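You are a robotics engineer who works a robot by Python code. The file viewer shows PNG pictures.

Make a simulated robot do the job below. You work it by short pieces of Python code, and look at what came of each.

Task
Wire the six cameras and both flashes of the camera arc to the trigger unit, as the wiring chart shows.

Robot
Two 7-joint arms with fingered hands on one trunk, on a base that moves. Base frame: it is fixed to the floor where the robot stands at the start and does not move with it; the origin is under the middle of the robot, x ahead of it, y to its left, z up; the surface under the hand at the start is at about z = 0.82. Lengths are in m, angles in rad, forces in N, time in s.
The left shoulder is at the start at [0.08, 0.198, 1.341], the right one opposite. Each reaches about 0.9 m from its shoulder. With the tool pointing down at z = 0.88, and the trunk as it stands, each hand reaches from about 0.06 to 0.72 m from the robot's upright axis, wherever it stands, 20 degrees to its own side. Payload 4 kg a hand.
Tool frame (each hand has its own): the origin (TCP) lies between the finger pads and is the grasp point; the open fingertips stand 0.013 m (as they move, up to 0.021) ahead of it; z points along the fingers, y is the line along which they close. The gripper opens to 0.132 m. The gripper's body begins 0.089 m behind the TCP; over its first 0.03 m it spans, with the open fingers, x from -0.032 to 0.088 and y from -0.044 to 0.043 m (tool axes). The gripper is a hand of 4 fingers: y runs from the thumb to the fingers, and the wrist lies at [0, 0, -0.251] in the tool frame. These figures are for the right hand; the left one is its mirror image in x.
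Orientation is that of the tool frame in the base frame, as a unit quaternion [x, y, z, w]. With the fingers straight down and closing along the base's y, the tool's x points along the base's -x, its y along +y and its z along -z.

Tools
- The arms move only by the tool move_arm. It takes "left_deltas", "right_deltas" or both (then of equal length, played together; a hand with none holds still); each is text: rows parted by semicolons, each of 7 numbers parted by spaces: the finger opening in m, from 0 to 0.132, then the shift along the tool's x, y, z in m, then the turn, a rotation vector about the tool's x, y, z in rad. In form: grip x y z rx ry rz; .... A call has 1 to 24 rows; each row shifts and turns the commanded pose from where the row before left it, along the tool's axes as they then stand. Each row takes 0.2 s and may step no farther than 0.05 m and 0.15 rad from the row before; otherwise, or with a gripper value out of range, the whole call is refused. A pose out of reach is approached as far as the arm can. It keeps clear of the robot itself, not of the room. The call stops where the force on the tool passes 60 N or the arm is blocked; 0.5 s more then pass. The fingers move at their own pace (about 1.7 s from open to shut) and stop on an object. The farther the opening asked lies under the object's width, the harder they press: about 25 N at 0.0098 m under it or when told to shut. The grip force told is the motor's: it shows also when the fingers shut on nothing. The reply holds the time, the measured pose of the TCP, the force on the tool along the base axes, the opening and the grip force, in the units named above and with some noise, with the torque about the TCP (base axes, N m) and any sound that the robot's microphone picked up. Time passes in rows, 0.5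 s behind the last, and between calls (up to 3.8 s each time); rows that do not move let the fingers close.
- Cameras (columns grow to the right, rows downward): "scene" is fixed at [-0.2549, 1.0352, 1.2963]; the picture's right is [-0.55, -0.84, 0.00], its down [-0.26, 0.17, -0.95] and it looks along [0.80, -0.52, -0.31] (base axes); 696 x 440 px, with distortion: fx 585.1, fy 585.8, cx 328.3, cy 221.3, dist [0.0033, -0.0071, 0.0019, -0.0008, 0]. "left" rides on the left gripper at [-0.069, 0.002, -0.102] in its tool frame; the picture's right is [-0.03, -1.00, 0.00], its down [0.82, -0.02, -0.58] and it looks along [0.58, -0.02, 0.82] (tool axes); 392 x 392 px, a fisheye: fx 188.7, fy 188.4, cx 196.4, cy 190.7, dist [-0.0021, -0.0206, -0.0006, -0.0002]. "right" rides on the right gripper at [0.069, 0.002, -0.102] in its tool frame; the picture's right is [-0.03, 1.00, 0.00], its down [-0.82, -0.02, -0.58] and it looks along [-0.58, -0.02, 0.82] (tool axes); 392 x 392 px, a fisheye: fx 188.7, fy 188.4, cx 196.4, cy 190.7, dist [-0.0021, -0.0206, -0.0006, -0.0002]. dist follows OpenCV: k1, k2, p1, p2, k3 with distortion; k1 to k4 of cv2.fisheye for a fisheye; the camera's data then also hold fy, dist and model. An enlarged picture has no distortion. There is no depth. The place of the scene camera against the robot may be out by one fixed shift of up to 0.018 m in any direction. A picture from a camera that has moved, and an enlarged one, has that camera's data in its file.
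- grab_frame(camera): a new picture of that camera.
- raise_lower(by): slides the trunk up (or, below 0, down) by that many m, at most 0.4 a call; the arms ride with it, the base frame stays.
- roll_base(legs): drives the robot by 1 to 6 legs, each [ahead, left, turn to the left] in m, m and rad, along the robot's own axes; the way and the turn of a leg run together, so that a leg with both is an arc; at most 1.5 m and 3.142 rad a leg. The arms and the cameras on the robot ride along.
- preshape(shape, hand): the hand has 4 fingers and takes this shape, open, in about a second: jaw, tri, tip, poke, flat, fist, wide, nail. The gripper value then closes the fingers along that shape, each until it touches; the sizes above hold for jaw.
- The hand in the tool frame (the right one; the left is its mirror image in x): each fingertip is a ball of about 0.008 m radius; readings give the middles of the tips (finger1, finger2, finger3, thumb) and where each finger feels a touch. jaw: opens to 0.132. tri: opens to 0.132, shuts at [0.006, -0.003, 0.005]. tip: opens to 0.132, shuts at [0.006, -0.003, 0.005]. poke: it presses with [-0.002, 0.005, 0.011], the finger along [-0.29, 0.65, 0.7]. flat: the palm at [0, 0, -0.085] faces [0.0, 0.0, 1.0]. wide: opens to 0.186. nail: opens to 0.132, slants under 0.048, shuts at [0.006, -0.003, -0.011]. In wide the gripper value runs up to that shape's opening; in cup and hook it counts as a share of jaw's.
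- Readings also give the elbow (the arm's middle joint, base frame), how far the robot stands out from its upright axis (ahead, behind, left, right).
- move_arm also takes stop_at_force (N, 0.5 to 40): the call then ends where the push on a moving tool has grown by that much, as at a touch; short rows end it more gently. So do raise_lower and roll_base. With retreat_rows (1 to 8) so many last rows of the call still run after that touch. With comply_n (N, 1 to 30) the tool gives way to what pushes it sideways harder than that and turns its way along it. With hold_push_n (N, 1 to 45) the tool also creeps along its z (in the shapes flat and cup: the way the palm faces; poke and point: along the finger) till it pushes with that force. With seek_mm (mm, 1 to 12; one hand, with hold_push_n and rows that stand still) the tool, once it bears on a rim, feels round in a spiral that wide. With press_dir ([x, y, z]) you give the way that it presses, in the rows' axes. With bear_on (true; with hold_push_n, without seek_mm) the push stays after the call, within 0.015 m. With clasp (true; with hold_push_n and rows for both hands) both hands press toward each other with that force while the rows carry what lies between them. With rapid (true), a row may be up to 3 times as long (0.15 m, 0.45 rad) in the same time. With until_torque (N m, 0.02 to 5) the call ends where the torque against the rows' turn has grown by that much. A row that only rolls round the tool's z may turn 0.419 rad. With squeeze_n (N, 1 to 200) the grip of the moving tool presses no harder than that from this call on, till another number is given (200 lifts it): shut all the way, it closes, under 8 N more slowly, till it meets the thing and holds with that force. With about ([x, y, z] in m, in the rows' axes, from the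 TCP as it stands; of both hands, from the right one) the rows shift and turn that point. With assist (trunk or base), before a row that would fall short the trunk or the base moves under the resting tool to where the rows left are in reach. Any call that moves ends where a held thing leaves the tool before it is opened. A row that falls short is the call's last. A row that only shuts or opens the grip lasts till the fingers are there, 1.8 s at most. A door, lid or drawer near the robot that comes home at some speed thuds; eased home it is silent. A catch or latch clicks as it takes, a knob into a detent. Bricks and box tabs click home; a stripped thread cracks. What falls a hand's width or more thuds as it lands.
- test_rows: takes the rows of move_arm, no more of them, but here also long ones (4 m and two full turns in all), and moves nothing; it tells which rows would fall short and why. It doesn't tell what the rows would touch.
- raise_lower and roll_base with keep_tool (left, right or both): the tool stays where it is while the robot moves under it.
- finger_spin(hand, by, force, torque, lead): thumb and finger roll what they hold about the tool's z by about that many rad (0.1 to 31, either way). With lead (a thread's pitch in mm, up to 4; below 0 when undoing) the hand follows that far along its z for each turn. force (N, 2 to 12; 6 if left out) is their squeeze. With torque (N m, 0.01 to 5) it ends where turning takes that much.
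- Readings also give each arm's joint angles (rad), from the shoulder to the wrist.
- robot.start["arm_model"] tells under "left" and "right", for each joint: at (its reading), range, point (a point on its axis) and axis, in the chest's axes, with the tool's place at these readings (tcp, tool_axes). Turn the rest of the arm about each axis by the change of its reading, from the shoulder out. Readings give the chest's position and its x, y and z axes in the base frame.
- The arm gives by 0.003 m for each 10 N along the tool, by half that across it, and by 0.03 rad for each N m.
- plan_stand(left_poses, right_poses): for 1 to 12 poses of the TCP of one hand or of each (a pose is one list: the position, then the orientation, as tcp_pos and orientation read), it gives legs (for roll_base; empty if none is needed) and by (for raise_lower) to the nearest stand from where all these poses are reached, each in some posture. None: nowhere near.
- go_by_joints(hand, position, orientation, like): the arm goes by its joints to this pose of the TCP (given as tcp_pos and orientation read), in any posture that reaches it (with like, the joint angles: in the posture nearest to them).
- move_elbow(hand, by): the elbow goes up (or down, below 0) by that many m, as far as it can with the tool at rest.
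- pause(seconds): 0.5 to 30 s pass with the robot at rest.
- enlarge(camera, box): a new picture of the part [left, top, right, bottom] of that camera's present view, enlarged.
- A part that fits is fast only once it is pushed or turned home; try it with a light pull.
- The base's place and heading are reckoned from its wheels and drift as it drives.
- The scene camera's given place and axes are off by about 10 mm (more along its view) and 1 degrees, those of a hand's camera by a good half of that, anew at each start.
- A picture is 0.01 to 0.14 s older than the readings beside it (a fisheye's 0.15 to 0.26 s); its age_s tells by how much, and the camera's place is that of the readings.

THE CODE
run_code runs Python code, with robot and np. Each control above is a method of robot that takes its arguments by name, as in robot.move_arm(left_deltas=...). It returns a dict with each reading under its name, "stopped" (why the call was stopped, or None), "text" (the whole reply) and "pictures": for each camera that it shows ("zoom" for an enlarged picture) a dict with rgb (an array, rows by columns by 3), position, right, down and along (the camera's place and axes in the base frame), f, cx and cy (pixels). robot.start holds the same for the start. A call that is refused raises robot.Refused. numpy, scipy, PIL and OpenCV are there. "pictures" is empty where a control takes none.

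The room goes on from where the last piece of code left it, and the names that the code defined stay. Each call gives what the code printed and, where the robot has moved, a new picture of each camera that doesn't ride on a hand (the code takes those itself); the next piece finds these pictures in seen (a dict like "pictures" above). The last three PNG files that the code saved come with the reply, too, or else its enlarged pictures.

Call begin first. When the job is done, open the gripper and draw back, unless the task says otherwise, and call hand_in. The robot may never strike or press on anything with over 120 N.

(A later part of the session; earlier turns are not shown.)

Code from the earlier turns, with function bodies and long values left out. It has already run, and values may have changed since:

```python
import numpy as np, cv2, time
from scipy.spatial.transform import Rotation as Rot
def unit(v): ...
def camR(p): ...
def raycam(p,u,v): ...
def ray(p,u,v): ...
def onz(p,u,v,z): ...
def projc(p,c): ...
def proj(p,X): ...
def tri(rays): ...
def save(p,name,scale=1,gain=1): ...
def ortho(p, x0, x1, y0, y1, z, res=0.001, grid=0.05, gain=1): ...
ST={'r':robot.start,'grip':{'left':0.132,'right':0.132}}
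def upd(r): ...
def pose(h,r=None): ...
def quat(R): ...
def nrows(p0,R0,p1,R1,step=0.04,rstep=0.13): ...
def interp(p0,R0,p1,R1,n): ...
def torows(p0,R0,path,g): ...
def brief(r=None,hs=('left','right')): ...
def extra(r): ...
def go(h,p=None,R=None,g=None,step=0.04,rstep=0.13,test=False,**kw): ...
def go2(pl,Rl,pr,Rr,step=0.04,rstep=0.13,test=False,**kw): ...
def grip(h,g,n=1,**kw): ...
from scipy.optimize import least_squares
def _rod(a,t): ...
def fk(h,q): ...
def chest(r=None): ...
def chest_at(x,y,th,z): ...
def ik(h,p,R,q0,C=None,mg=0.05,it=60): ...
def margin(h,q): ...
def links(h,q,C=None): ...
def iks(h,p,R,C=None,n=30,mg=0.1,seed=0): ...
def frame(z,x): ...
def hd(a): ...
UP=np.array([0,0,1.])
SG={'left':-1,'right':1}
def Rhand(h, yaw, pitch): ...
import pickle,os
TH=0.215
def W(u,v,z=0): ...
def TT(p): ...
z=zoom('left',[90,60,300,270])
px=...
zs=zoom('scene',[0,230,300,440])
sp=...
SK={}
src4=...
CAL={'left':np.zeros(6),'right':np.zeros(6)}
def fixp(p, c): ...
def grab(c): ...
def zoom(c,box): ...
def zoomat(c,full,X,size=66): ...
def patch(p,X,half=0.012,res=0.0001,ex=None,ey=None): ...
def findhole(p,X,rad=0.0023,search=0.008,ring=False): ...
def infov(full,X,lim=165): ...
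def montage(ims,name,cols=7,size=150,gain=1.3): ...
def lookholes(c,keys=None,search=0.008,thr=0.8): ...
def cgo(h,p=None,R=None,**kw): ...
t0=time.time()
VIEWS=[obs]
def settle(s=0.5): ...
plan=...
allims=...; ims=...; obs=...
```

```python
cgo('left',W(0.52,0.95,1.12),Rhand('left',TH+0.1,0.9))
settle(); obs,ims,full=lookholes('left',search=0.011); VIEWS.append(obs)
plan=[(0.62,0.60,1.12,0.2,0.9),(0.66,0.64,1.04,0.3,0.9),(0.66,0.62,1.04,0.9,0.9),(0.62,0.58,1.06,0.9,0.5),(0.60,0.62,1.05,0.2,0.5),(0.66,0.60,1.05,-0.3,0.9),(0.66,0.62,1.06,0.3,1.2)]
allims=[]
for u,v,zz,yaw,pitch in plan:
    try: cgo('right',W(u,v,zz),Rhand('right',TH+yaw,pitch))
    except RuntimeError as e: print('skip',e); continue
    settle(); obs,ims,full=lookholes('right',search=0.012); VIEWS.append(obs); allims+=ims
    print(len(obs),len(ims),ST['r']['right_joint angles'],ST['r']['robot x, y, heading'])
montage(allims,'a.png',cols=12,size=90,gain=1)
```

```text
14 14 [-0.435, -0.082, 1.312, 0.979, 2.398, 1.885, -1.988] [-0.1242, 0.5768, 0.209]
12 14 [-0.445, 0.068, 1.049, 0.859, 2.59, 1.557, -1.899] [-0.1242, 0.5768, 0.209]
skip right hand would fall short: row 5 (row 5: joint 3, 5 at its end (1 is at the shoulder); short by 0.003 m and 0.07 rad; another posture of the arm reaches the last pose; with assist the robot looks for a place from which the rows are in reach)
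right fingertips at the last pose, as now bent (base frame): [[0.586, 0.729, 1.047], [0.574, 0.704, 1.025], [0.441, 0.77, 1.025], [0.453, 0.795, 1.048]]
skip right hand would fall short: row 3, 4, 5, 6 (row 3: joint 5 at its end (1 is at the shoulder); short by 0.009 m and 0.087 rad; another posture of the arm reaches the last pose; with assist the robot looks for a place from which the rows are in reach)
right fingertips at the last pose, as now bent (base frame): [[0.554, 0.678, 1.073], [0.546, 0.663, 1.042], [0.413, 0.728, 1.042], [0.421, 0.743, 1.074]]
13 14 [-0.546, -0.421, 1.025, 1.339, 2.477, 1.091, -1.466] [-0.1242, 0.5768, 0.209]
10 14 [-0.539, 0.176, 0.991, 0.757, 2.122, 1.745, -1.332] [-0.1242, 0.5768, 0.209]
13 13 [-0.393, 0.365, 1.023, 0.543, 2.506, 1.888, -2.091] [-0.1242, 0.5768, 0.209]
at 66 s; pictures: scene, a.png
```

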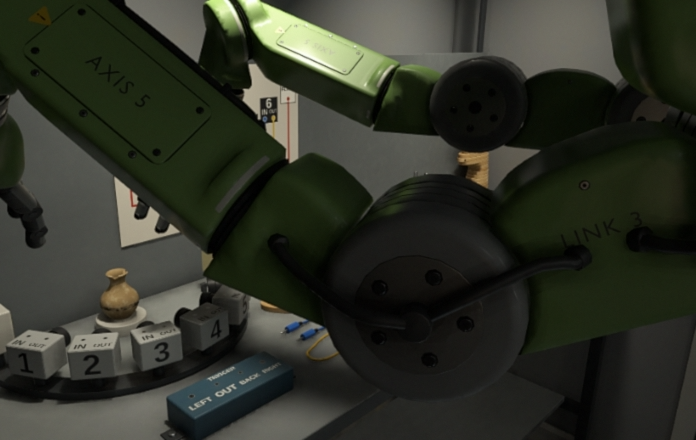

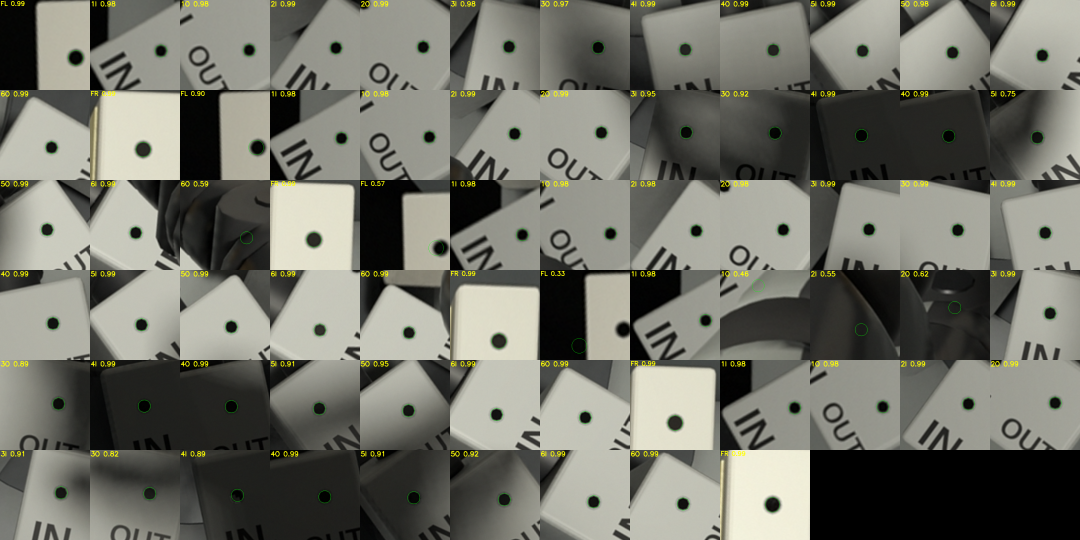

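```python
def BA(VIEWS,thr=0.93,sp=0.0005,sr=0.0015):
    keys=sorted({o['k'] for v in VIEWS for o in v if o['s']>thr}); nv=len(VIEWS)
    O=[(i,o) for i,v in enumerate(VIEWS) for o in v if o['s']>thr]
    x0=np.r_[CAL['left'],CAL['right'],np.concatenate([SK[k] for k in keys]),np.zeros(6*nv)]
    vi=np.array([i for i,o in O]); ci=np.array([o['c']=='right' for i,o in O]).astype(int); ki=np.array([keys.index(o['k']) for i,o in O])
    pos=np.array([o['pos'] for i,o in O]); R=np.array([o['R'] for i,o in O]); d=np.array([o['d'] for i,o in O])
    def res(x,raw=False):
        cal=x[:12].reshape(2,6); X=x[12:12+3*len(keys)].reshape(-1,3); dv=x[12+3*len(keys):].reshape(-1,6)
        c=cal[ci]+dv[vi]
        P=pos+np.einsum('nij,nj->ni',R,c[:,:3]); Rc=R@Rot.from_rotvec(c[:,3:]).as_matrix()
        e=np.einsum('nji,nj->ni',Rc,X[ki]-P); dist=np.linalg.norm(e,axis=1,keepdims=True); e=e/dist-d
        if raw: return e*dist
        return np.r_[(e/0.0006).ravel(),(dv[:,:3]/sp).ravel(),(dv[:,3:]/sr).ravel(),(cal[:,:3]/0.006).ravel(),(cal[:,3:]/0.01).ravel()]
    s=least_squares(res,x0,loss='soft_l1',x_scale=0.001)
    cov=np.linalg.inv(s.jac.T@s.jac); sd=np.sqrt(np.diag(cov))
    e=res(s.x,True); print('rms mm',np.sqrt((e**2).sum(1).mean())*1000,'max',np.linalg.norm(e,axis=1).max()*1000)
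    print('cal',s.x[:6],s.x[6:12]); print('sd',sd[:12],sd[12:15]); print('views\n',s.x[12+3*len(keys):].reshape(-1,6)*1000)
    return s.x[:6],s.x[6:12],dict(zip(keys,s.x[12:12+3*len(keys)].reshape(-1,3)))
cl,cr,SKn=BA(VIEWS)
for k in SKn: print(k,SKn[k],TT(SKn[k]))
print([round(np.linalg.norm(SKn['%dI'%i]-SKn['%dO'%i]),4) for i in range(1,7)])
```

```text
rms mm 0.06938035232047188 max 0.18848470594031114
cal [-0.0035 -0.0023 -0.0012 -0.0035  0.0092  0.002 ] [ 0.0001 -0.0003 -0.0059  0.0055 -0.0035 -0.0084]
sd [0.0009 0.0008 0.0011 0.0022 0.0016 0.0021 0.0009 0.0009 0.0012 0.0026 0.0018 0.0022] [0.0009 0.001  0.001 ]
views
 [[ 0.4872  0.1592  0.6786 -1.6399  0.0422  0.6298]
 [-1.1691 -0.4622  0.2958  0.702   0.0415  1.117 ]
 [ 0.533  -0.4861  0.086   0.7671  1.3714 -0.5524]
 [-0.2497  0.318  -0.1007 -0.3375 -0.241  -0.8561]
 [-0.4347 -0.0605 -0.735   0.1356 -1.0624  0.1368]
 [ 0.2838  0.4489 -0.5648 -0.2634  1.1766 -0.8494]
 [ 0.0299 -0.0212  0.142   0.1685 -0.889   0.452 ]
 [ 0.3964  0.1891 -0.5998 -0.2821  0.5222  0.5257]
 [ 0.1276  0.0931 -0.0211 -0.1213  0.3012 -0.3428]
 [-0.2728 -0.0362  1.4129 -0.1217 -0.1152 -0.0147]
 [ 0.03   -0.0195 -1.416   0.3218 -0.0768  0.3273]
 [-0.251  -0.238   0.5703  0.3202 -0.7499 -0.6705]]
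1I [0.5524 0.9694 0.8972] [0.7465 0.8292 0.8972]
1O [0.5318 0.9505 0.8972] [0.7223 0.8151 0.8972]
2I [0.503  0.9102 0.8971] [0.6856 0.7819 0.8971]
2O [0.4917 0.8845 0.8972] [0.6691 0.7592 0.8972]
3I [0.4818 0.8359 0.8973] [0.6491 0.7139 0.8973]
3O [0.482  0.8079 0.8973] [0.6433 0.6865 0.8973]
4I [0.4927 0.7595 0.8972] [0.6434 0.6369 0.8972]
4O [0.5043 0.734  0.8972] [0.6493 0.6095 0.8972]
5I [0.5338 0.6942 0.8973] [0.6696 0.5643 0.8973]
5O [0.5547 0.6756 0.8973] [0.6861 0.5417 0.8973]
6I [0.5979 0.6512 0.8973] [0.723  0.5086 0.8973]
6O [0.6246 0.6428 0.8973] [0.7473 0.4947 0.8973]
FL [0.6195 1.0075 0.9192] [0.8202 0.8521 0.9192]
FR [0.7015 0.6367 0.9194] [0.8211 0.4723 0.9194]
[np.float64(0.028), np.float64(0.028), np.float64(0.028), np.float64(0.028), np.float64(0.028), np.float64(0.028)]
at 66 s; pictures: none, as the robot has not moved
```

```python
CAL['left']=cl; CAL['right']=cr; SK.update(SKn)
pickle.dump((CAL,SK,VIEWS),open('log/cal.pkl','wb'))
cgo('right',W(0.58,0.42,1.02),Rhand('right',TH+0.1,1.0))
cgo('left',W(0.52,0.76,1.04),Rhand('left',TH-0.3,0.8)); settle(); brief()
fl=grab('left'); fr=grab('right')
zl=zoomat('left',fl,(SK['TO']+SK['TB'])/2,130); zr=zoomat('right',fr,(SK['TO']+SK['TB'])/2,90)
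save(np.hstack([zl['rgb'],zr['rgb']]),'a.png',1.6,1.5)
pl=W(0.6,0.47,0.826)
zl2=zoomat('left',fl,pl,66); zr2=zoomat('right',fr,pl,66)
save(np.hstack([zl2['rgb'],zr2['rgb']]),'b.png',1.6,1.3)
save(np.hstack([fl['rgb'],fr['rgb']]),'c.png',1.6,1.3)
```

```text
STOP stopped in row 3 (left hand): the arm was blocked (arm near the robot's body); the commanded pose is now the measured one
Traceback (most recent call last):
  File "code22", line 5, in <module>
    cgo('left',W(0.52,0.76,1.04),Rhand('left',TH-0.3,0.8)); settle(); brief()
    ~~~^^^^^^^^^^^^^^^^^^^^^^^^^^^^^^^^^^^^^^^^^^^^^^^^^^^
RuntimeError: stopped in row 3 (left hand): the arm was blocked (arm near the robot's body); the commanded pose is now the measured one
at 69 s; pictures: scene
```

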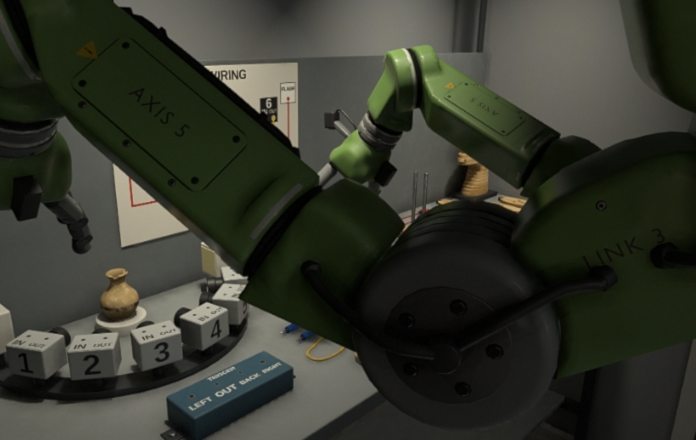

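```python
brief(); print(ST['r']['text'])
print(TT(pose('left')[0]), links('left',ST['r']['left_joint angles']))
```

```text
left p [0.3157 1.0019 1.1069] z [ 0.62   0.14  -0.772] y [-0.226  0.974 -0.005] F [0.5, -0.3, 1.4] w 0.1316 gf 0.1 q [0.421, -0.738, 1.539, 1.386, 0.846, -1.862, 1.841]
right p [0.4796 0.5338 1.0215] z [ 0.514  0.168 -0.841] y [ 0.313 -0.95   0.001] F [-0.1, -0.4, 1.1] w 0.1319 gf 0.1 q [-0.04, -0.485, 1.351, 1.134, 2.655, 1.716, -2.159]
t 69.2 base [-0.1242, 0.5768, 0.209] stopped stopped in row 3 (left hand): the arm was blocked (arm near the robot's body); the commanded pose is now the measured one ["left joints allow a turn about the tool's z of: [5.236, 0.0]", 'stops so far: 2', "stopped in row 3 (left hand): the arm was blocked (arm near the robot's body); the commanded pose is now the measured one"]
t: 69.2
left_tcp_pos: [0.3157, 1.0019, 1.1069]
left_orientation: [-0.108, 0.935, 0.036, 0.336]
left_wrist_force: [0.5, -0.3, 1.4]
left_moment: [-0.01, 0.09, -0.02]
left_gripper_width: 0.1316
left_finger_force: 0.1
left_shape: jaw
left_fingertips: [[-0.0181, 0.0748, 0.0048], [0.018, 0.0738, 0.0041], [0.0183, -0.0737, 0.0043], [-0.0186, -0.0742, 0.0051]]
left_joint angles: [0.421, -0.738, 1.539, 1.386, 0.846, -1.862, 1.841]
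left_elbow: [-0.0588, 0.8048, 1.1543]
right_tcp_pos: [0.4796, 0.5338, 1.0215]
right_orientation: [0.947, 0.152, 0.278, -0.044]
right_wrist_force: [-0.1, -0.4, 1.1]
right_moment: [-0.06, 0.07, -0.01]
right_gripper_width: 0.1319
right_finger_force: 0.1
right_shape: jaw
right_fingertips: [[0.0178, 0.0744, 0.0049], [-0.0179, 0.0743, 0.0056], [-0.0183, -0.0744, 0.0052], [0.0188, -0.0741, 0.0047]]
right_joint angles: [-0.04, -0.485, 1.351, 1.134, 2.655, 1.716, -2.159]
right_elbow: [0.0636, 0.4184, 1.1367]
left joints allow a turn about the tool's z of: [5.236, 0.0]
trunk travel left (down, up): [-0.778, 0.062]
robot x, y, heading: [-0.1242, 0.5768, 0.209]
stands out: [0.62, 0.275, 0.408, 0.275]
chest position: [-0.1228, 0.5778, 1.371]
chest axes: [[0.9783, 0.2072, -0.0019], [-0.2072, 0.9783, -0.0009], [0.0017, 0.0013, 1.0]]
stops so far: 2
stopped in row 3 (left hand): the arm was blocked (arm near the robot's body); the commanded pose is now the measured one
[0.5222 0.9115 1.1069] [[-0.0884  0.7847  1.4714]
 [-0.0883  0.7848  1.3714]
 [-0.1796  0.7183  1.247 ]
 [-0.0618  0.8042  1.1561]
 [ 0.0194  0.8633  1.1832]
 [ 0.1561  0.9629  1.3033]
 [ 0.1998  0.973   1.2496]
 [ 0.3128  0.9991  1.1101]]
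at 69 s; pictures: none, as the robot has not moved
```

```python
cgo('left',W(0.60,0.88,1.08),Rhand('left',TH,0.9))
cgo('left',W(0.58,0.74,1.04),Rhand('left',TH-0.3,0.9)); settle(); brief()
fl=grab('left'); fr=grab('right')
zl=zoomat('left',fl,(SK['TO']+SK['TB'])/2,130); zr=zoomat('right',fr,(SK['TO']+SK['TB'])/2,90)
save(np.hstack([zl['rgb'],zr['rgb']]),'a.png',1.6,1.5)
pl=W(0.6,0.47,0.826)
zl2=zoomat('left',fl,pl,66); zr2=zoomat('right',fr,pl,66)
save(np.hstack([zl2['rgb'],zr2['rgb']]),'b.png',1.6,1.3)
save(np.hstack([fl['rgb'],fr['rgb']]),'c.png',1.6,1.3)
```

```text
left p [0.4096 0.8478 1.0392] z [ 0.621 -0.057 -0.782] y [0.091 0.996 0.   ] F [-0.5, -0.2, -1.2] w 0.1316 gf 0.1 q [0.007, -0.571, 1.382, 1.206, 0.682, -1.637, 1.782]
right p [0.4782 0.5318 1.0218] z [ 0.514  0.168 -0.841] y [ 0.313 -0.95   0.001] F [-0.5, 0.1, 0.5] w 0.1319 gf 0.0 q [-0.04, -0.492, 1.363, 1.127, 2.653, 1.716, -2.159]
t 72.9 base [-0.1242, 0.5768, 0.209] stopped None ['left_mean force: [-0.21, -0.14, 0.41]', 'right_mean force: [-0.08, -0.07, 0.19]', 'stops so far: 2']
at 73 s; pictures: scene, a.png, b.png, c.png
```

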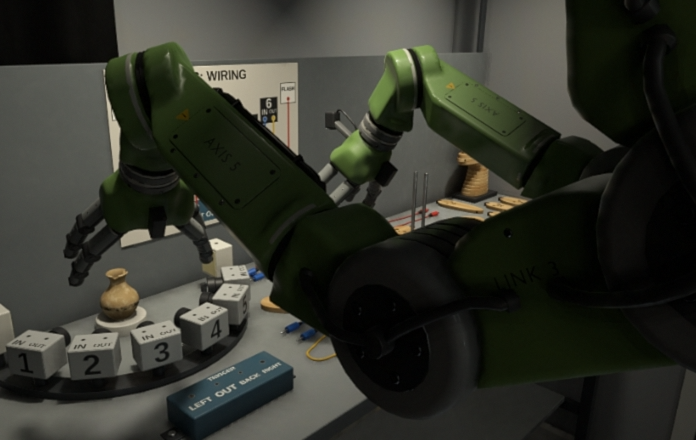

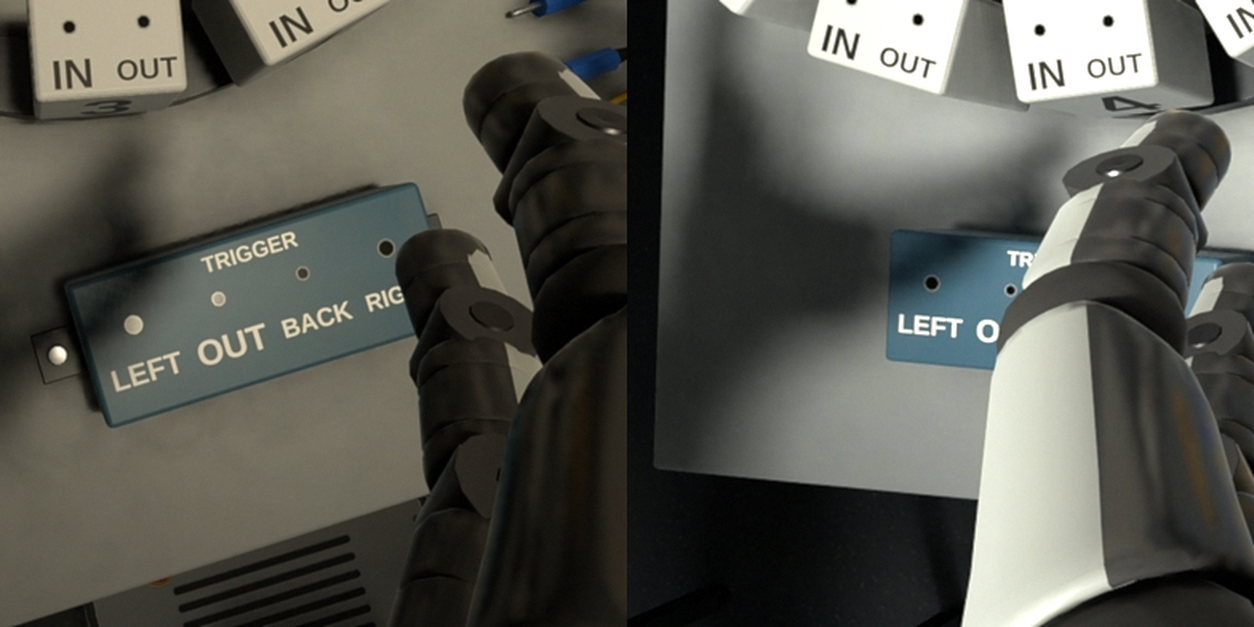

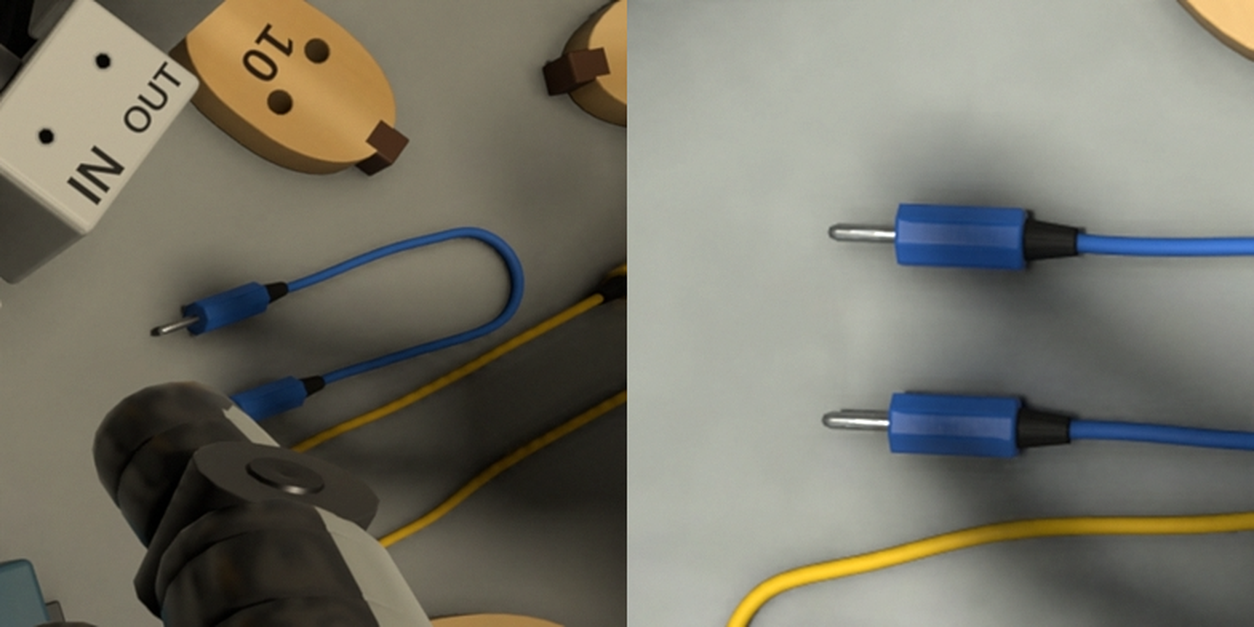

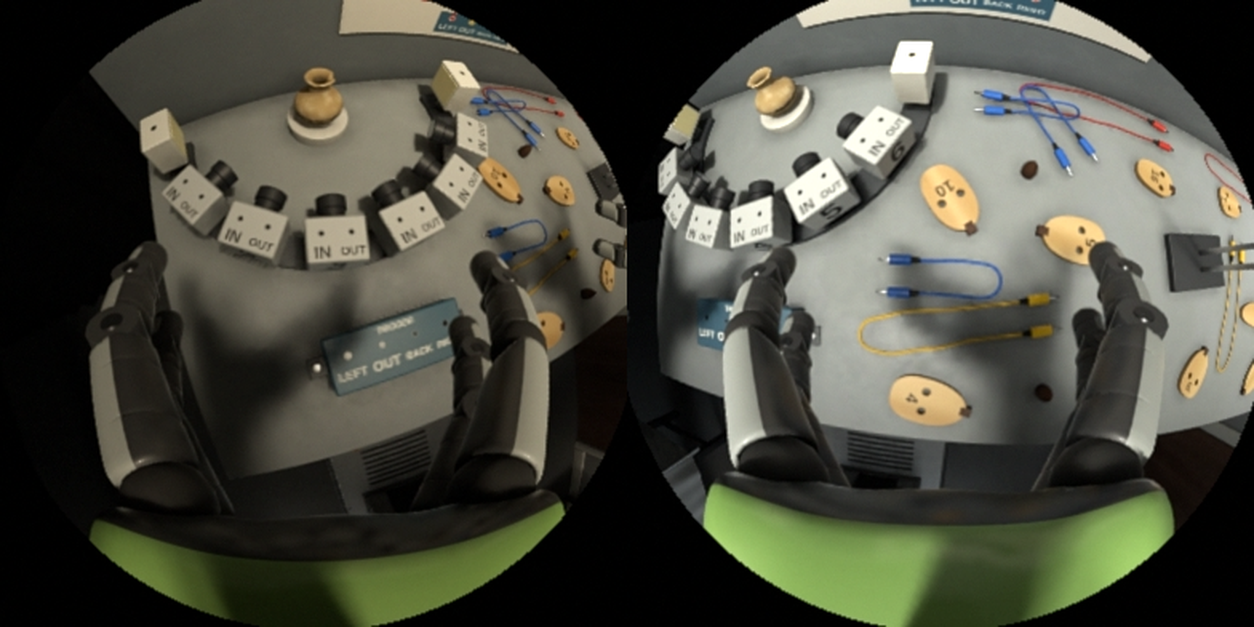

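```python
def pr(p,u,v,s=1.6,off=0): return ray(p,(u-off+.5)/s-.5,(v+.5)/s-.5)
def pz(p,u,v,zz,s=1.6,off=0): return onz(p,(u-off+.5)/s-.5,(v+.5)/s-.5,zz)
X,e=tri([pr(zl,133.5,324.5),pr(zr,931.5,283,off=627)]); print('TL',X,e)
X2,e=tri([pr(zl,218.5,299),pr(zr,1010.5,290,off=627)]); print('TO',X2,e)
zt=(X[2]+X2[2])/2
for k,q in {'TL':(133.5,324.5),'TO':(218.5,299),'TB':(302.5,273),'TR':(386,247.5)}.items():
    SK[k]=pz(zl,*q,zt); print(k,SK[k],TT(SK[k]))
tip,e=tri([pr(zl2,151,333),pr(zr2,829,232,off=627)]); print('tip',tip,e)
end,e=tri([pr(zl2,288,288),pr(zr2,1078,241,off=627)]); print('relief end',end,e)
zz=0.826
for n,q in {'tip':(829,232),'front':(897,234),'back':(1024,238),'rel':(1078,241),'s1':(960,206),'s2':(960,267),'tip2':(822,420),'front2':(891,422),'back2':(1018,426)}.items(): print(n,TT(pz(zr2,*q,zz,off=627)))
print('corner',TT(pz(zr,655,467,0.82,off=627)),TT(pz(zr,975,499,0.82,off=627)))
print('trigger corners',[TT(pz(zl,*q,zt)).round(3) for q in [(65,284),(110,428),(415,183)]])
print('cam3',[TT(pz(zl,*q,0.897)).round(3) for q in [(35,103),(186,93)]])
print('vase',tri([pr(fl,319,75),pr(fr,759,76,off=627)]))
```

```text
TL [0.3657 0.8144 0.8564] [3.827463439872854e-05, 3.827463439879111e-05]
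TO [0.3738 0.7774 0.8563] [0.00014245930855367225, 0.0001424593085536892]
TL [0.3656 0.8144 0.8564] [0.5309 0.7176 0.8564]
TO [0.3737 0.7774 0.8564] [0.5309 0.6798 0.8564]
TB [0.382  0.7405 0.8564] [0.5312 0.6419 0.8564]
TR [0.3903 0.7034 0.8564] [0.5313 0.604  0.8564]
tip [0.4967 0.6169 0.8223] [0.00023246764112143977, 0.0002324676411214762]
relief end [0.5086 0.5697 0.828 ] [0.00017227544779163784, 0.00017227544779161474]
tip [0.6163 0.4958 0.826 ]
front [0.6171 0.4828 0.826 ]
back [0.6185 0.4586 0.826 ]
rel [0.6188 0.4483 0.826 ]
s1 [0.6234 0.4713 0.826 ]
s2 [0.6119 0.4703 0.826 ]
tip2 [0.5804 0.4943 0.826 ]
front2 [0.5813 0.481  0.826 ]
back2 [0.5827 0.4567 0.826 ]
corner [0.4097 0.9026 0.82  ] [0.4093 0.7256 0.82  ]
trigger corners [array([0.556, 0.741, 0.856]), array([0.493, 0.74 , 0.856]), array([0.554, 0.583, 0.856])]
cam3 [array([0.626, 0.733, 0.897]), array([0.614, 0.678, 0.897])]
vase (array([0.6698, 0.824 , 0.9151]), [0.0008318078209843919, 0.0008318078209843721])
at 73 s; pictures: none, as the robot has not moved
```

```python
ims=[];ims2=[]
for sh in ['nail','tip']:
    upd(robot.preshape(shape=sh,hand='right')); r=grip('right',0.014); r=settle(); print(sh,r['right_fingertips'],r['right_gripper_width'])
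    fr=grab('right'); fl=grab('left'); p,R=pose('right')
    ims.append(zoomat('right',fr,p,150)['rgb']); ims2.append(zoomat('left',fl,p,66)['rgb'])
    ims2.append(zoomat('scene',grab('scene'),p,116)['rgb'])
save(np.hstack(ims),'a.png',1.6,1.5)
save(np.hstack([cv2.resize(i,(392,392)) for i in ims2]),'b.png',1,1.7)
```

```text
nail [[0.0174, 0.0152, -0.0108], [-0.0179, 0.0155, -0.0111], [-0.0173, -0.0155, -0.0108], [0.0185, -0.0156, -0.011]] 0.0135
tip [[0.0178, 0.0136, 0.0051], [-0.0185, 0.015, 0.0049], [-0.0176, -0.0157, 0.0057], [0.018, -0.0143, 0.0049]] 0.0142
at 81 s; pictures: scene, a.png, b.png
```

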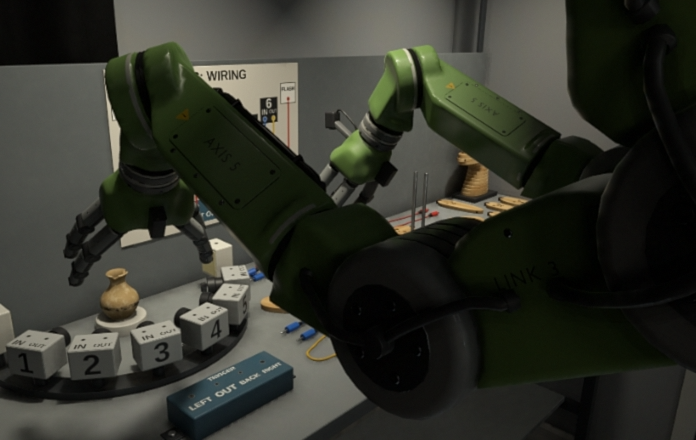

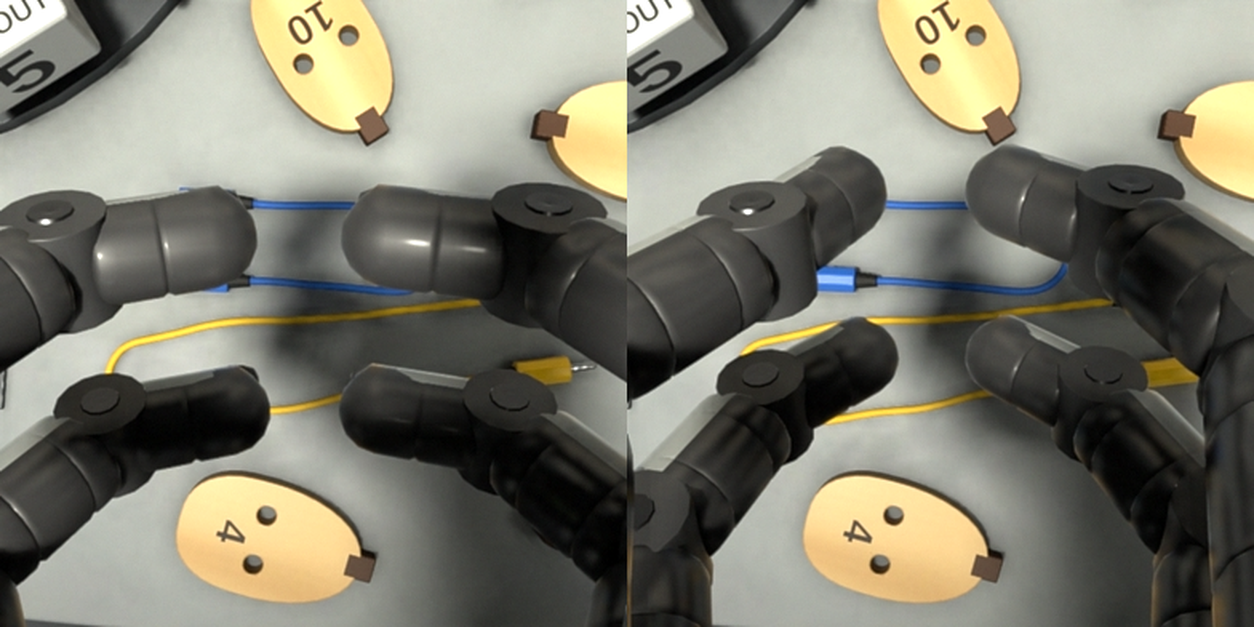

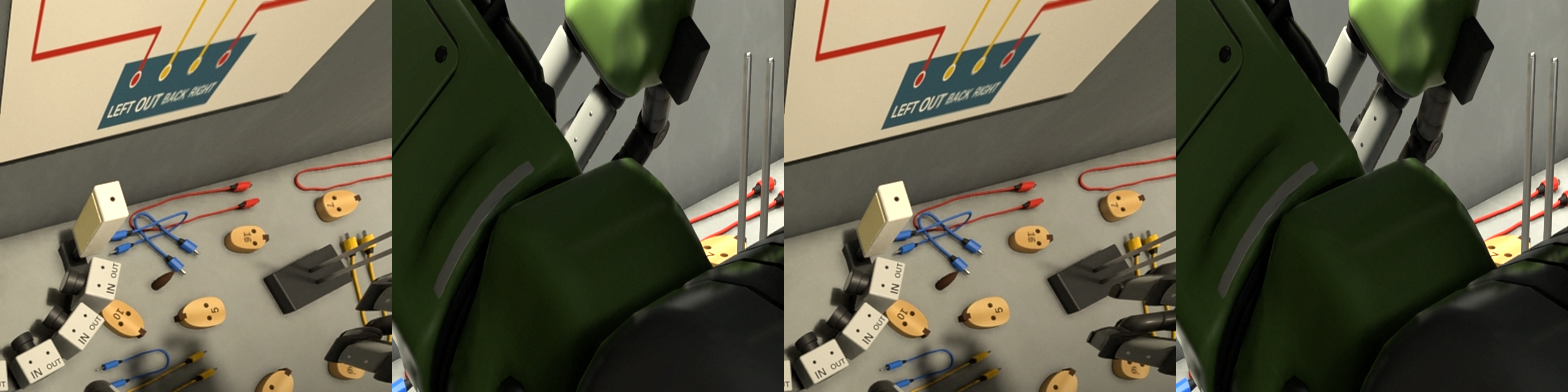

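```python
src5='''
ZT=0.819
PL={'b':dict(r=0.006,L=0.024,pin=0.0135),'y':dict(r=0.006,L=0.024,pin=0.0135),'r':dict(r=0.007,L=0.024,pin=0.009)}
def cmask(rgb,col):
    a=cv2.GaussianBlur(rgb.astype(np.float32),(0,0),1.0); R,G,B=a[...,0],a[...,1],a[...,2]; s=R+G+B+12
    if col=='b': return ((B-R)/s>0.13)
    if col=='y': return ((0.5*(R+G)-B)/s>0.27)&(G>0.6*R)
    return ((R-0.5*(G+B))/s>0.27)&(G<0.55*R)
def perp(d):
    a=np.cross(d,UP) if abs(d[2])<0.9 else np.cross(d,[1,0,0]); a=unit(a); return a,np.cross(a,d)
_ang=(np.arange(16)+0.5)*np.pi/8
def bodypts(c,d,col):
    a,b=perp(d); m=PL[col]; ring=1.03*m['r']*(np.cos(_ang)[:,None]*a+np.sin(_ang)[:,None]*b)
    return np.vstack([c+d*m['L']/2+ring,c-d*m['L']/2+ring])
def hullsd(uv,pts):
    idx=cv2.convexHull(uv.astype(np.float32),returnPoints=False)[:,0]; H=uv[idx]; E=np.roll(H,-1,0)-H
    N=np.stack([E[:,1],-E[:,0]],1); N/=np.maximum(np.linalg.norm(N,axis=1,keepdims=True),1e-9)
    if ((H.mean(0)-H)*N).sum()>0: N=-N
    return (pts@N.T-(H*N).sum(1)).max(1)
def bodycontour(p,c,col,maxd=0.02):
    m=cmask(p['rgb'],col).astype(np.uint8); sc=p['f']/np.linalg.norm(c-p['position'])
    k=max(3,int(0.005*sc)|1); m=cv2.morphologyEx(m,cv2.MORPH_CLOSE,cv2.getStructuringElement(cv2.MORPH_ELLIPSE,(max(3,int(0.002*sc)|1),)*2))
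    mo=cv2.morphologyEx(m,cv2.MORPH_OPEN,cv2.getStructuringElement(cv2.MORPH_ELLIPSE,(k,k)))
    n,lab,st,cen=cv2.connectedComponentsWithStats(mo); uv=proj(p,c)
    if n<2: return None
    i=1+np.argmin(np.linalg.norm(cen[1:]-uv,axis=1))
    if np.linalg.norm(cen[i]-uv)>maxd*sc: return None
    mm=cv2.dilate((lab==i).astype(np.uint8),np.ones((k//3*2+1,)*2,np.uint8))&m
    cs=cv2.findContours(mm,cv2.RETR_EXTERNAL,cv2.CHAIN_APPROX_NONE)[0]
    pts=max(cs,key=len)[:,0].astype(float); return pts[::max(1,len(pts)//120)]
def fitplug(pics,c,d,col,flat=False,maxd=0.02):
    c=np.array(c,float); d=unit(d); C=[bodycontour(p,c,col,maxd) for p in pics]
    use=[(p,k) for p,k in zip(pics,C) if k is not None]
    if not use: return None
    rays=[ray(p,*k.mean(0)) for p,k in use]
    if flat: c=np.mean([o+r*(ZT+PL[col]['r']-o[2])/r[2] for o,r in rays],0)
    elif len(rays)>1: c=tri(rays)[0]
    else: o,r=rays[0]; c=o+r*((c-o)@r)
    a,b=perp(d)
    def un(x):
        if flat: return c+[x[0],x[1],0],unit(d+a*x[2]*50)
        return c+x[:3],unit(d+a*x[3]*50+b*x[4]*50)
    def res(x):
        cc,dd=un(x); P=bodypts(cc,dd,col)
        return np.concatenate([hullsd(proj(p,P),k)*np.linalg.norm(cc-p['position'])/p['f']*1000 for p,k in use])
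    s=least_squares(res,np.zeros(3 if flat else 5),loss='cauchy',f_scale=0.4,x_scale=0.001,diff_step=None)
    cc,dd=un(s.x); return cc,dd,float(np.median(abs(s.fun))),len(use)
def drawplug(p,c,d,col,marks=(),scale=1.5,gain=1.3):
    im=np.clip(cv2.resize(p['rgb'],None,fx=scale,fy=scale,interpolation=cv2.INTER_CUBIC)*float(gain),0,255).astype(np.uint8)
    f=lambda X:(proj(p,X)+.5)*scale-.5
    if c is not None:
        H=cv2.convexHull(f(bodypts(c,d,col)).astype(np.float32)); cv2.polylines(im,[np.round(H).astype(np.int32)],True,(0,255,0),1)
        m=PL[col]
        for s in (m['L']/2+m['pin'],-m['L']/2-0.010): cv2.drawMarker(im,tuple(np.round(f(c+d*s)).astype(int).tolist()),(255,0,255),cv2.MARKER_CROSS,9,1)
    for X in marks: cv2.drawMarker(im,tuple(np.round(f(np.array(X))).astype(int).tolist()),(255,60,0),cv2.MARKER_TILTED_CROSS,9,1)
    return im
def side(ims,name):
    H=max(i.shape[0] for i in ims)
    save(np.hstack([np.pad(i,((0,H-i.shape[0]),(0,0),(0,0))) for i in ims]),name)
def Pt(h,sgn=-1): return np.array([sgn*SG[h]*0.018,0,0.005])   # the pair away from the camera
def tcp_for(h,P,R): return np.array(P)-R@Pt(h)
def Pnow(h): p,R=pose(h); return p+R@Pt(h)
'''
open('plug.py','w').write(src5); exec(src5)
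for u0 in (0.618,0.582):
    c,d,e,n=fitplug([zr2],W(u0,0.47,0.825),hd(TH+np.pi/2),'b',flat=True); print(TT(c),TT(d),e)
    if u0>0.6: c1,d1=c,d
c3,d3,e,n=fitplug([zl2,zr2],c1,d1,'b'); print('stereo',TT(c3),TT(d3),e,n)
side([drawplug(zr2,c1,d1,'b'),drawplug(zl2,c3,d3,'b')],'a.png')
```

```text
[0.6177 0.4704 0.825 ] [-0.0415  0.9991  0.    ] 0.3822034217741717
[0.5819 0.4686 0.825 ] [-0.0319  0.9995  0.    ] 0.3323654661274736
stereo [0.6175 0.4707 0.8268] [-0.0787  0.9779  0.1936] 0.4076015377677481 2
at 81 s; pictures: a.png
```

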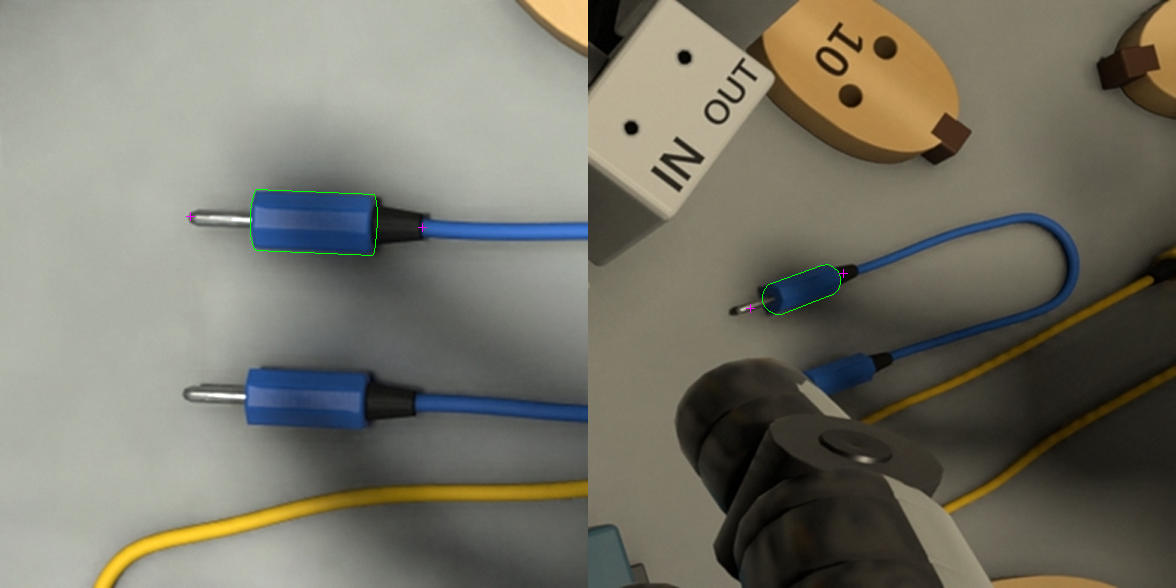

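```python
cgo('left',W(0.66,0.85,1.13),Rhand('left',TH-0.2,0.9))
cgo('right',W(0.61,0.44,1.06),Rhand('right',TH-0.7,1.3))
upd(robot.raise_lower(by=-0.08))
yawp=np.arctan2(-d1[1],-d1[0]); Rp=Rhand('right',yawp,np.pi/2)
Pg=c1-0.003*d1; Pg[2]=0.90
grip('right',0.021)
cgo('right',tcp_for('right',Pg,Rp),Rp); settle(); brief()
fr=grab('right'); zr2=zoomat('right',fr,c1,80)
c,d,e,n=fitplug([zr2],c1,d1,'b',flat=True); print(TT(c),TT(d),e)
side([drawplug(zr2,c,d,'b',marks=[c1]),drawplug(fr,None,None,'b')],'a.png')
print(ST['r']['right_fingertips'])
```

```text
left p [0.4632 0.9725 1.0494] z [ 0.621  0.009 -0.783] y [-0.016  1.    -0.001] F [0.4, 0.3, -0.4] w 0.1316 gf 0.1 q [0.225, -0.089, 1.381, 0.859, 0.838, -1.843, 1.808]
right p [0.5089 0.5725 0.9053] z [-0.005 -0.004 -1.   ] y [-0.968 -0.251  0.006] F [-0.3, 0.3, -0.1] w 0.0204 gf 0.0 q [-0.113, 0.401, 0.836, 0.59, 2.288, 2.314, -0.784]
t 90.0 base [-0.1242, 0.5768, 0.209] stopped None ['left_mean force: [-0.26, -0.28, 0.2]', 'right_mean force: [0.17, 0.06, -0.33]', 'stops so far: 2']
[0.6173 0.4705 0.825 ] [-0.0354  0.9994  0.    ] 0.25244572992075154
[[0.0182, 0.0181, 0.0055], [-0.0182, 0.019, 0.0053], [-0.0175, -0.0191, 0.0054], [0.0184, -0.0182, 0.0059]]
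at 90 s; pictures: scene, a.png
```

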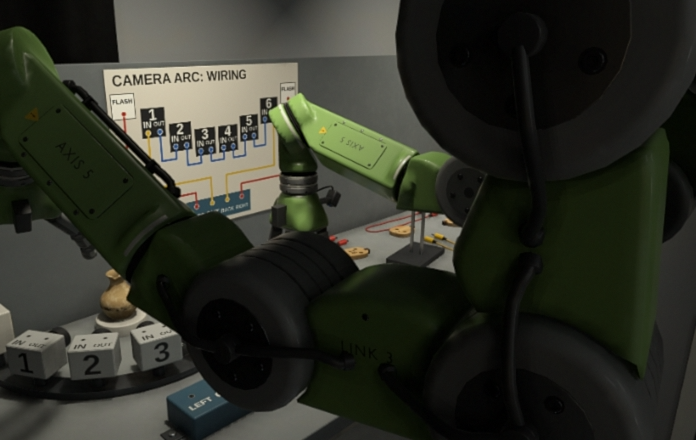

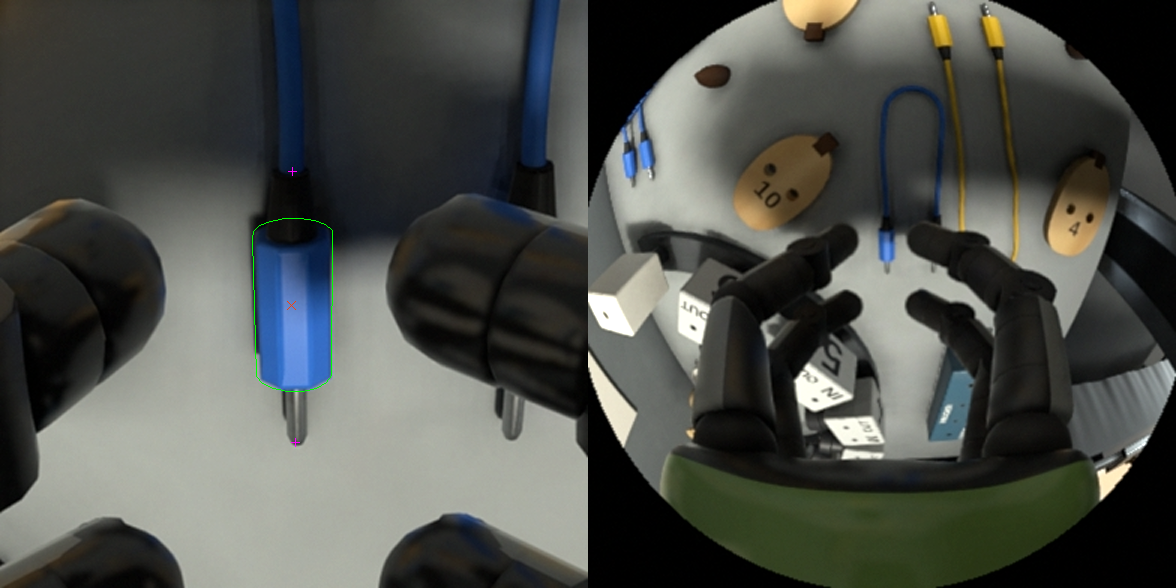

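```python
c1,d1=c,d
yawp=np.arctan2(-d1[1],-d1[0]); Rp=Rhand('right',yawp,np.pi/2)
Pg=c1-0.003*d1; Pg[2]=0.845
cgo('right',tcp_for('right',Pg,Rp),Rp,step=0.02); settle(); print(Pnow('right')-Pg)
Pg[2]=0.822
r=go('right',tcp_for('right',Pg,Rp),Rp,step=0.002,stop_at_force=2.5); brief(hs=['right']); r=settle(); brief(hs=['right']); print(Pnow('right'),Pg,r['right_fingertips'])
fr=grab('right'); zr2=zoomat('right',fr,c1,110)
side([drawplug(zr2,c1,d1,'b',marks=[Pnow('right')],gain=2),drawplug(fr,None,None,'b')],'a.png')
```

```text
[-0.0004 -0.0011  0.0004]
STOP stopped in row 10 (right hand): the force on the tool changed by as much as was asked; the commanded pose now lies on the row's line, as far along as the tool got
right p [0.5101 0.5702 0.8343] z [ 0.003 -0.002 -1.   ] y [-0.97  -0.243 -0.002] F [0.0, -0.8, 1.2] w 0.0209 gf 0.0 q [-0.113, 0.414, 0.641, 0.644, 2.428, 2.087, -0.635]
t 93.9 base [-0.1242, 0.5768, 0.209] stopped stopped in row 10 (right hand): the force on the tool changed by as much as was asked; the commanded pose now lies on the row's line, as far along as the tool got ['right_touch: [-, [-0.0214, 0.0184, 0.0133], -, -]', "right joints allow a turn about the tool's z of: [3.665, -2.443]", 'stops so far: 2', "stopped in row 10 (right hand): the force on the tool changed by as much as was asked; the commanded pose now lies on the row's line, as far along as the tool got"]
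right p [0.5078 0.5706 0.835 ] z [ 0.006 -0.002 -1.   ] y [-0.97  -0.243 -0.005] F [0.1, -0.4, 0.1] w 0.0209 gf 0.1 q [-0.113, 0.405, 0.646, 0.648, 2.426, 2.089, -0.637]
t 94.4 base [-0.1242, 0.5768, 0.209] stopped None ['left_mean force: [-0.07, 0.33, 0.05]', 'right_mean force: [-0.22, -0.11, 0.39]', 'stops so far: 2']
[0.5035 0.5881 0.8299] [0.5035 0.5885 0.822 ] [[0.0182, 0.0196, 0.0051], [-0.0182, 0.019, 0.0053], [-0.0179, -0.0168, 0.005], [0.0184, -0.0182, 0.0059]]
at 94 s; pictures: scene, a.png
```

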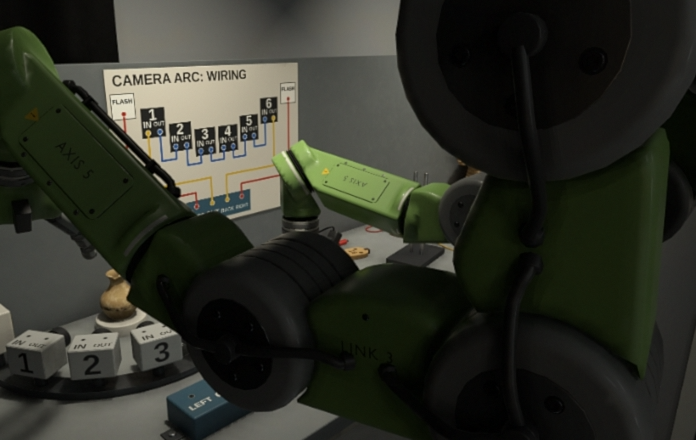

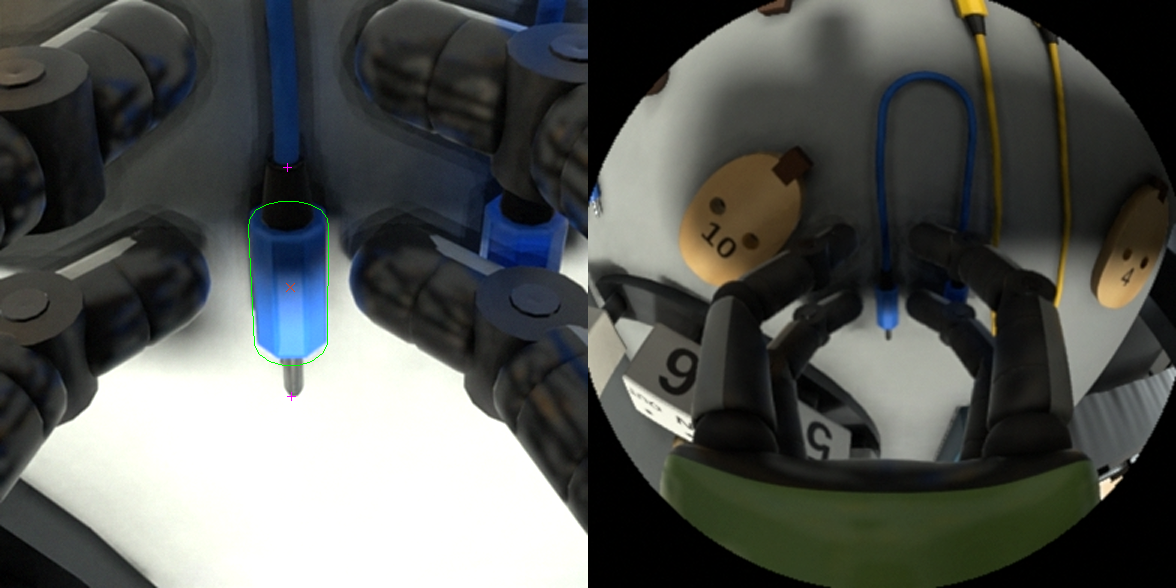

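```python
ZT=0.821
r=grip('right',0.021,n=3,hold_push_n=3); brief(hs=['right']); print(Pnow('right'))
r=grip('right',0.004,n=4,hold_push_n=3,squeeze_n=7); brief(hs=['right']); print(Pnow('right'),r['right_fingertips'])
r=settle(); brief(hs=['right']); print(r['right_fingertips'])
fr=grab('right'); zr2=zoomat('right',fr,c1,110)
side([drawplug(zr2,c1+[0,0,0.002],d1,'b',marks=[Pnow('right')],gain=1.5),drawplug(fr,None,None,'b')],'a.png')
```

```text
right p [0.5078 0.5707 0.8345] z [ 0.006 -0.002 -1.   ] y [-0.97  -0.243 -0.005] F [-0.4, -0.8, 2.8] w 0.021 gf 0.0 q [-0.112, 0.412, 0.639, 0.646, 2.429, 2.084, -0.634]
t 95.2 base [-0.1242, 0.5768, 0.209] stopped None ['left_mean force: [0.06, 0.34, -0.15]', 'right_mean force: [-0.85, -0.43, 2.52]', 'right_touch: [[0.0173, 0.0175, 0.0134], [-0.0196, 0.0169, 0.0137], [-0.021, -0.0171, 0.0139], [0.0159, -0.0207, 0.0145]]', "right joints allow a turn about the tool's z of: [3.665, -2.443]", 'stops so far: 2']
[0.5035 0.5882 0.8294]
right p [0.5088 0.5707 0.8338] z [ 0.004 -0.001 -1.   ] y [-0.97  -0.243 -0.004] F [0.5, 0.3, 2.0] w 0.0061 gf 7.0 q [-0.112, 0.412, 0.639, 0.646, 2.431, 2.084, -0.632]
t 96.5 base [-0.1242, 0.5768, 0.209] stopped None ['left_mean force: [-0.27, -0.04, 0.11]', 'right_mean force: [0.25, -0.14, 2.82]', 'right_touch: [-, [-0.0198, 0.0057, 0.0043], [-0.0192, -0.0059, 0.0079], -]', "right joints allow a turn about the tool's z of: [3.665, -2.443]", 'stops so far: 2']
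[0.5044 0.5882 0.8288] [[0.0172, 0.0066, 0.003], [-0.0175, 0.0118, 0.004], [-0.0183, -0.0109, 0.0045], [0.0182, -0.0059, 0.0038]]
right p [0.5086 0.5706 0.8341] z [ 0.006 -0.002 -1.   ] y [-0.97  -0.243 -0.005] F [0.4, 1.0, 2.2] w 0.0054 gf 3.0 q [-0.112, 0.412, 0.639, 0.646, 2.431, 2.084, -0.634]
t 97.2 base [-0.1242, 0.5768, 0.209] stopped None ['left_mean force: [0.01, -0.16, -0.05]', 'right_mean force: [-0.07, 0.7, 2.43]', 'right_touch: [-, [-0.0184, 0.0062, 0.0057], [-0.0188, -0.0061, 0.0076], -]', 'stops so far: 2']
[[0.018, 0.0072, 0.0027], [-0.0172, 0.0119, 0.0052], [-0.0182, -0.011, 0.0044], [0.0184, -0.0057, 0.0042]]
at 97 s; pictures: scene, a.png
```

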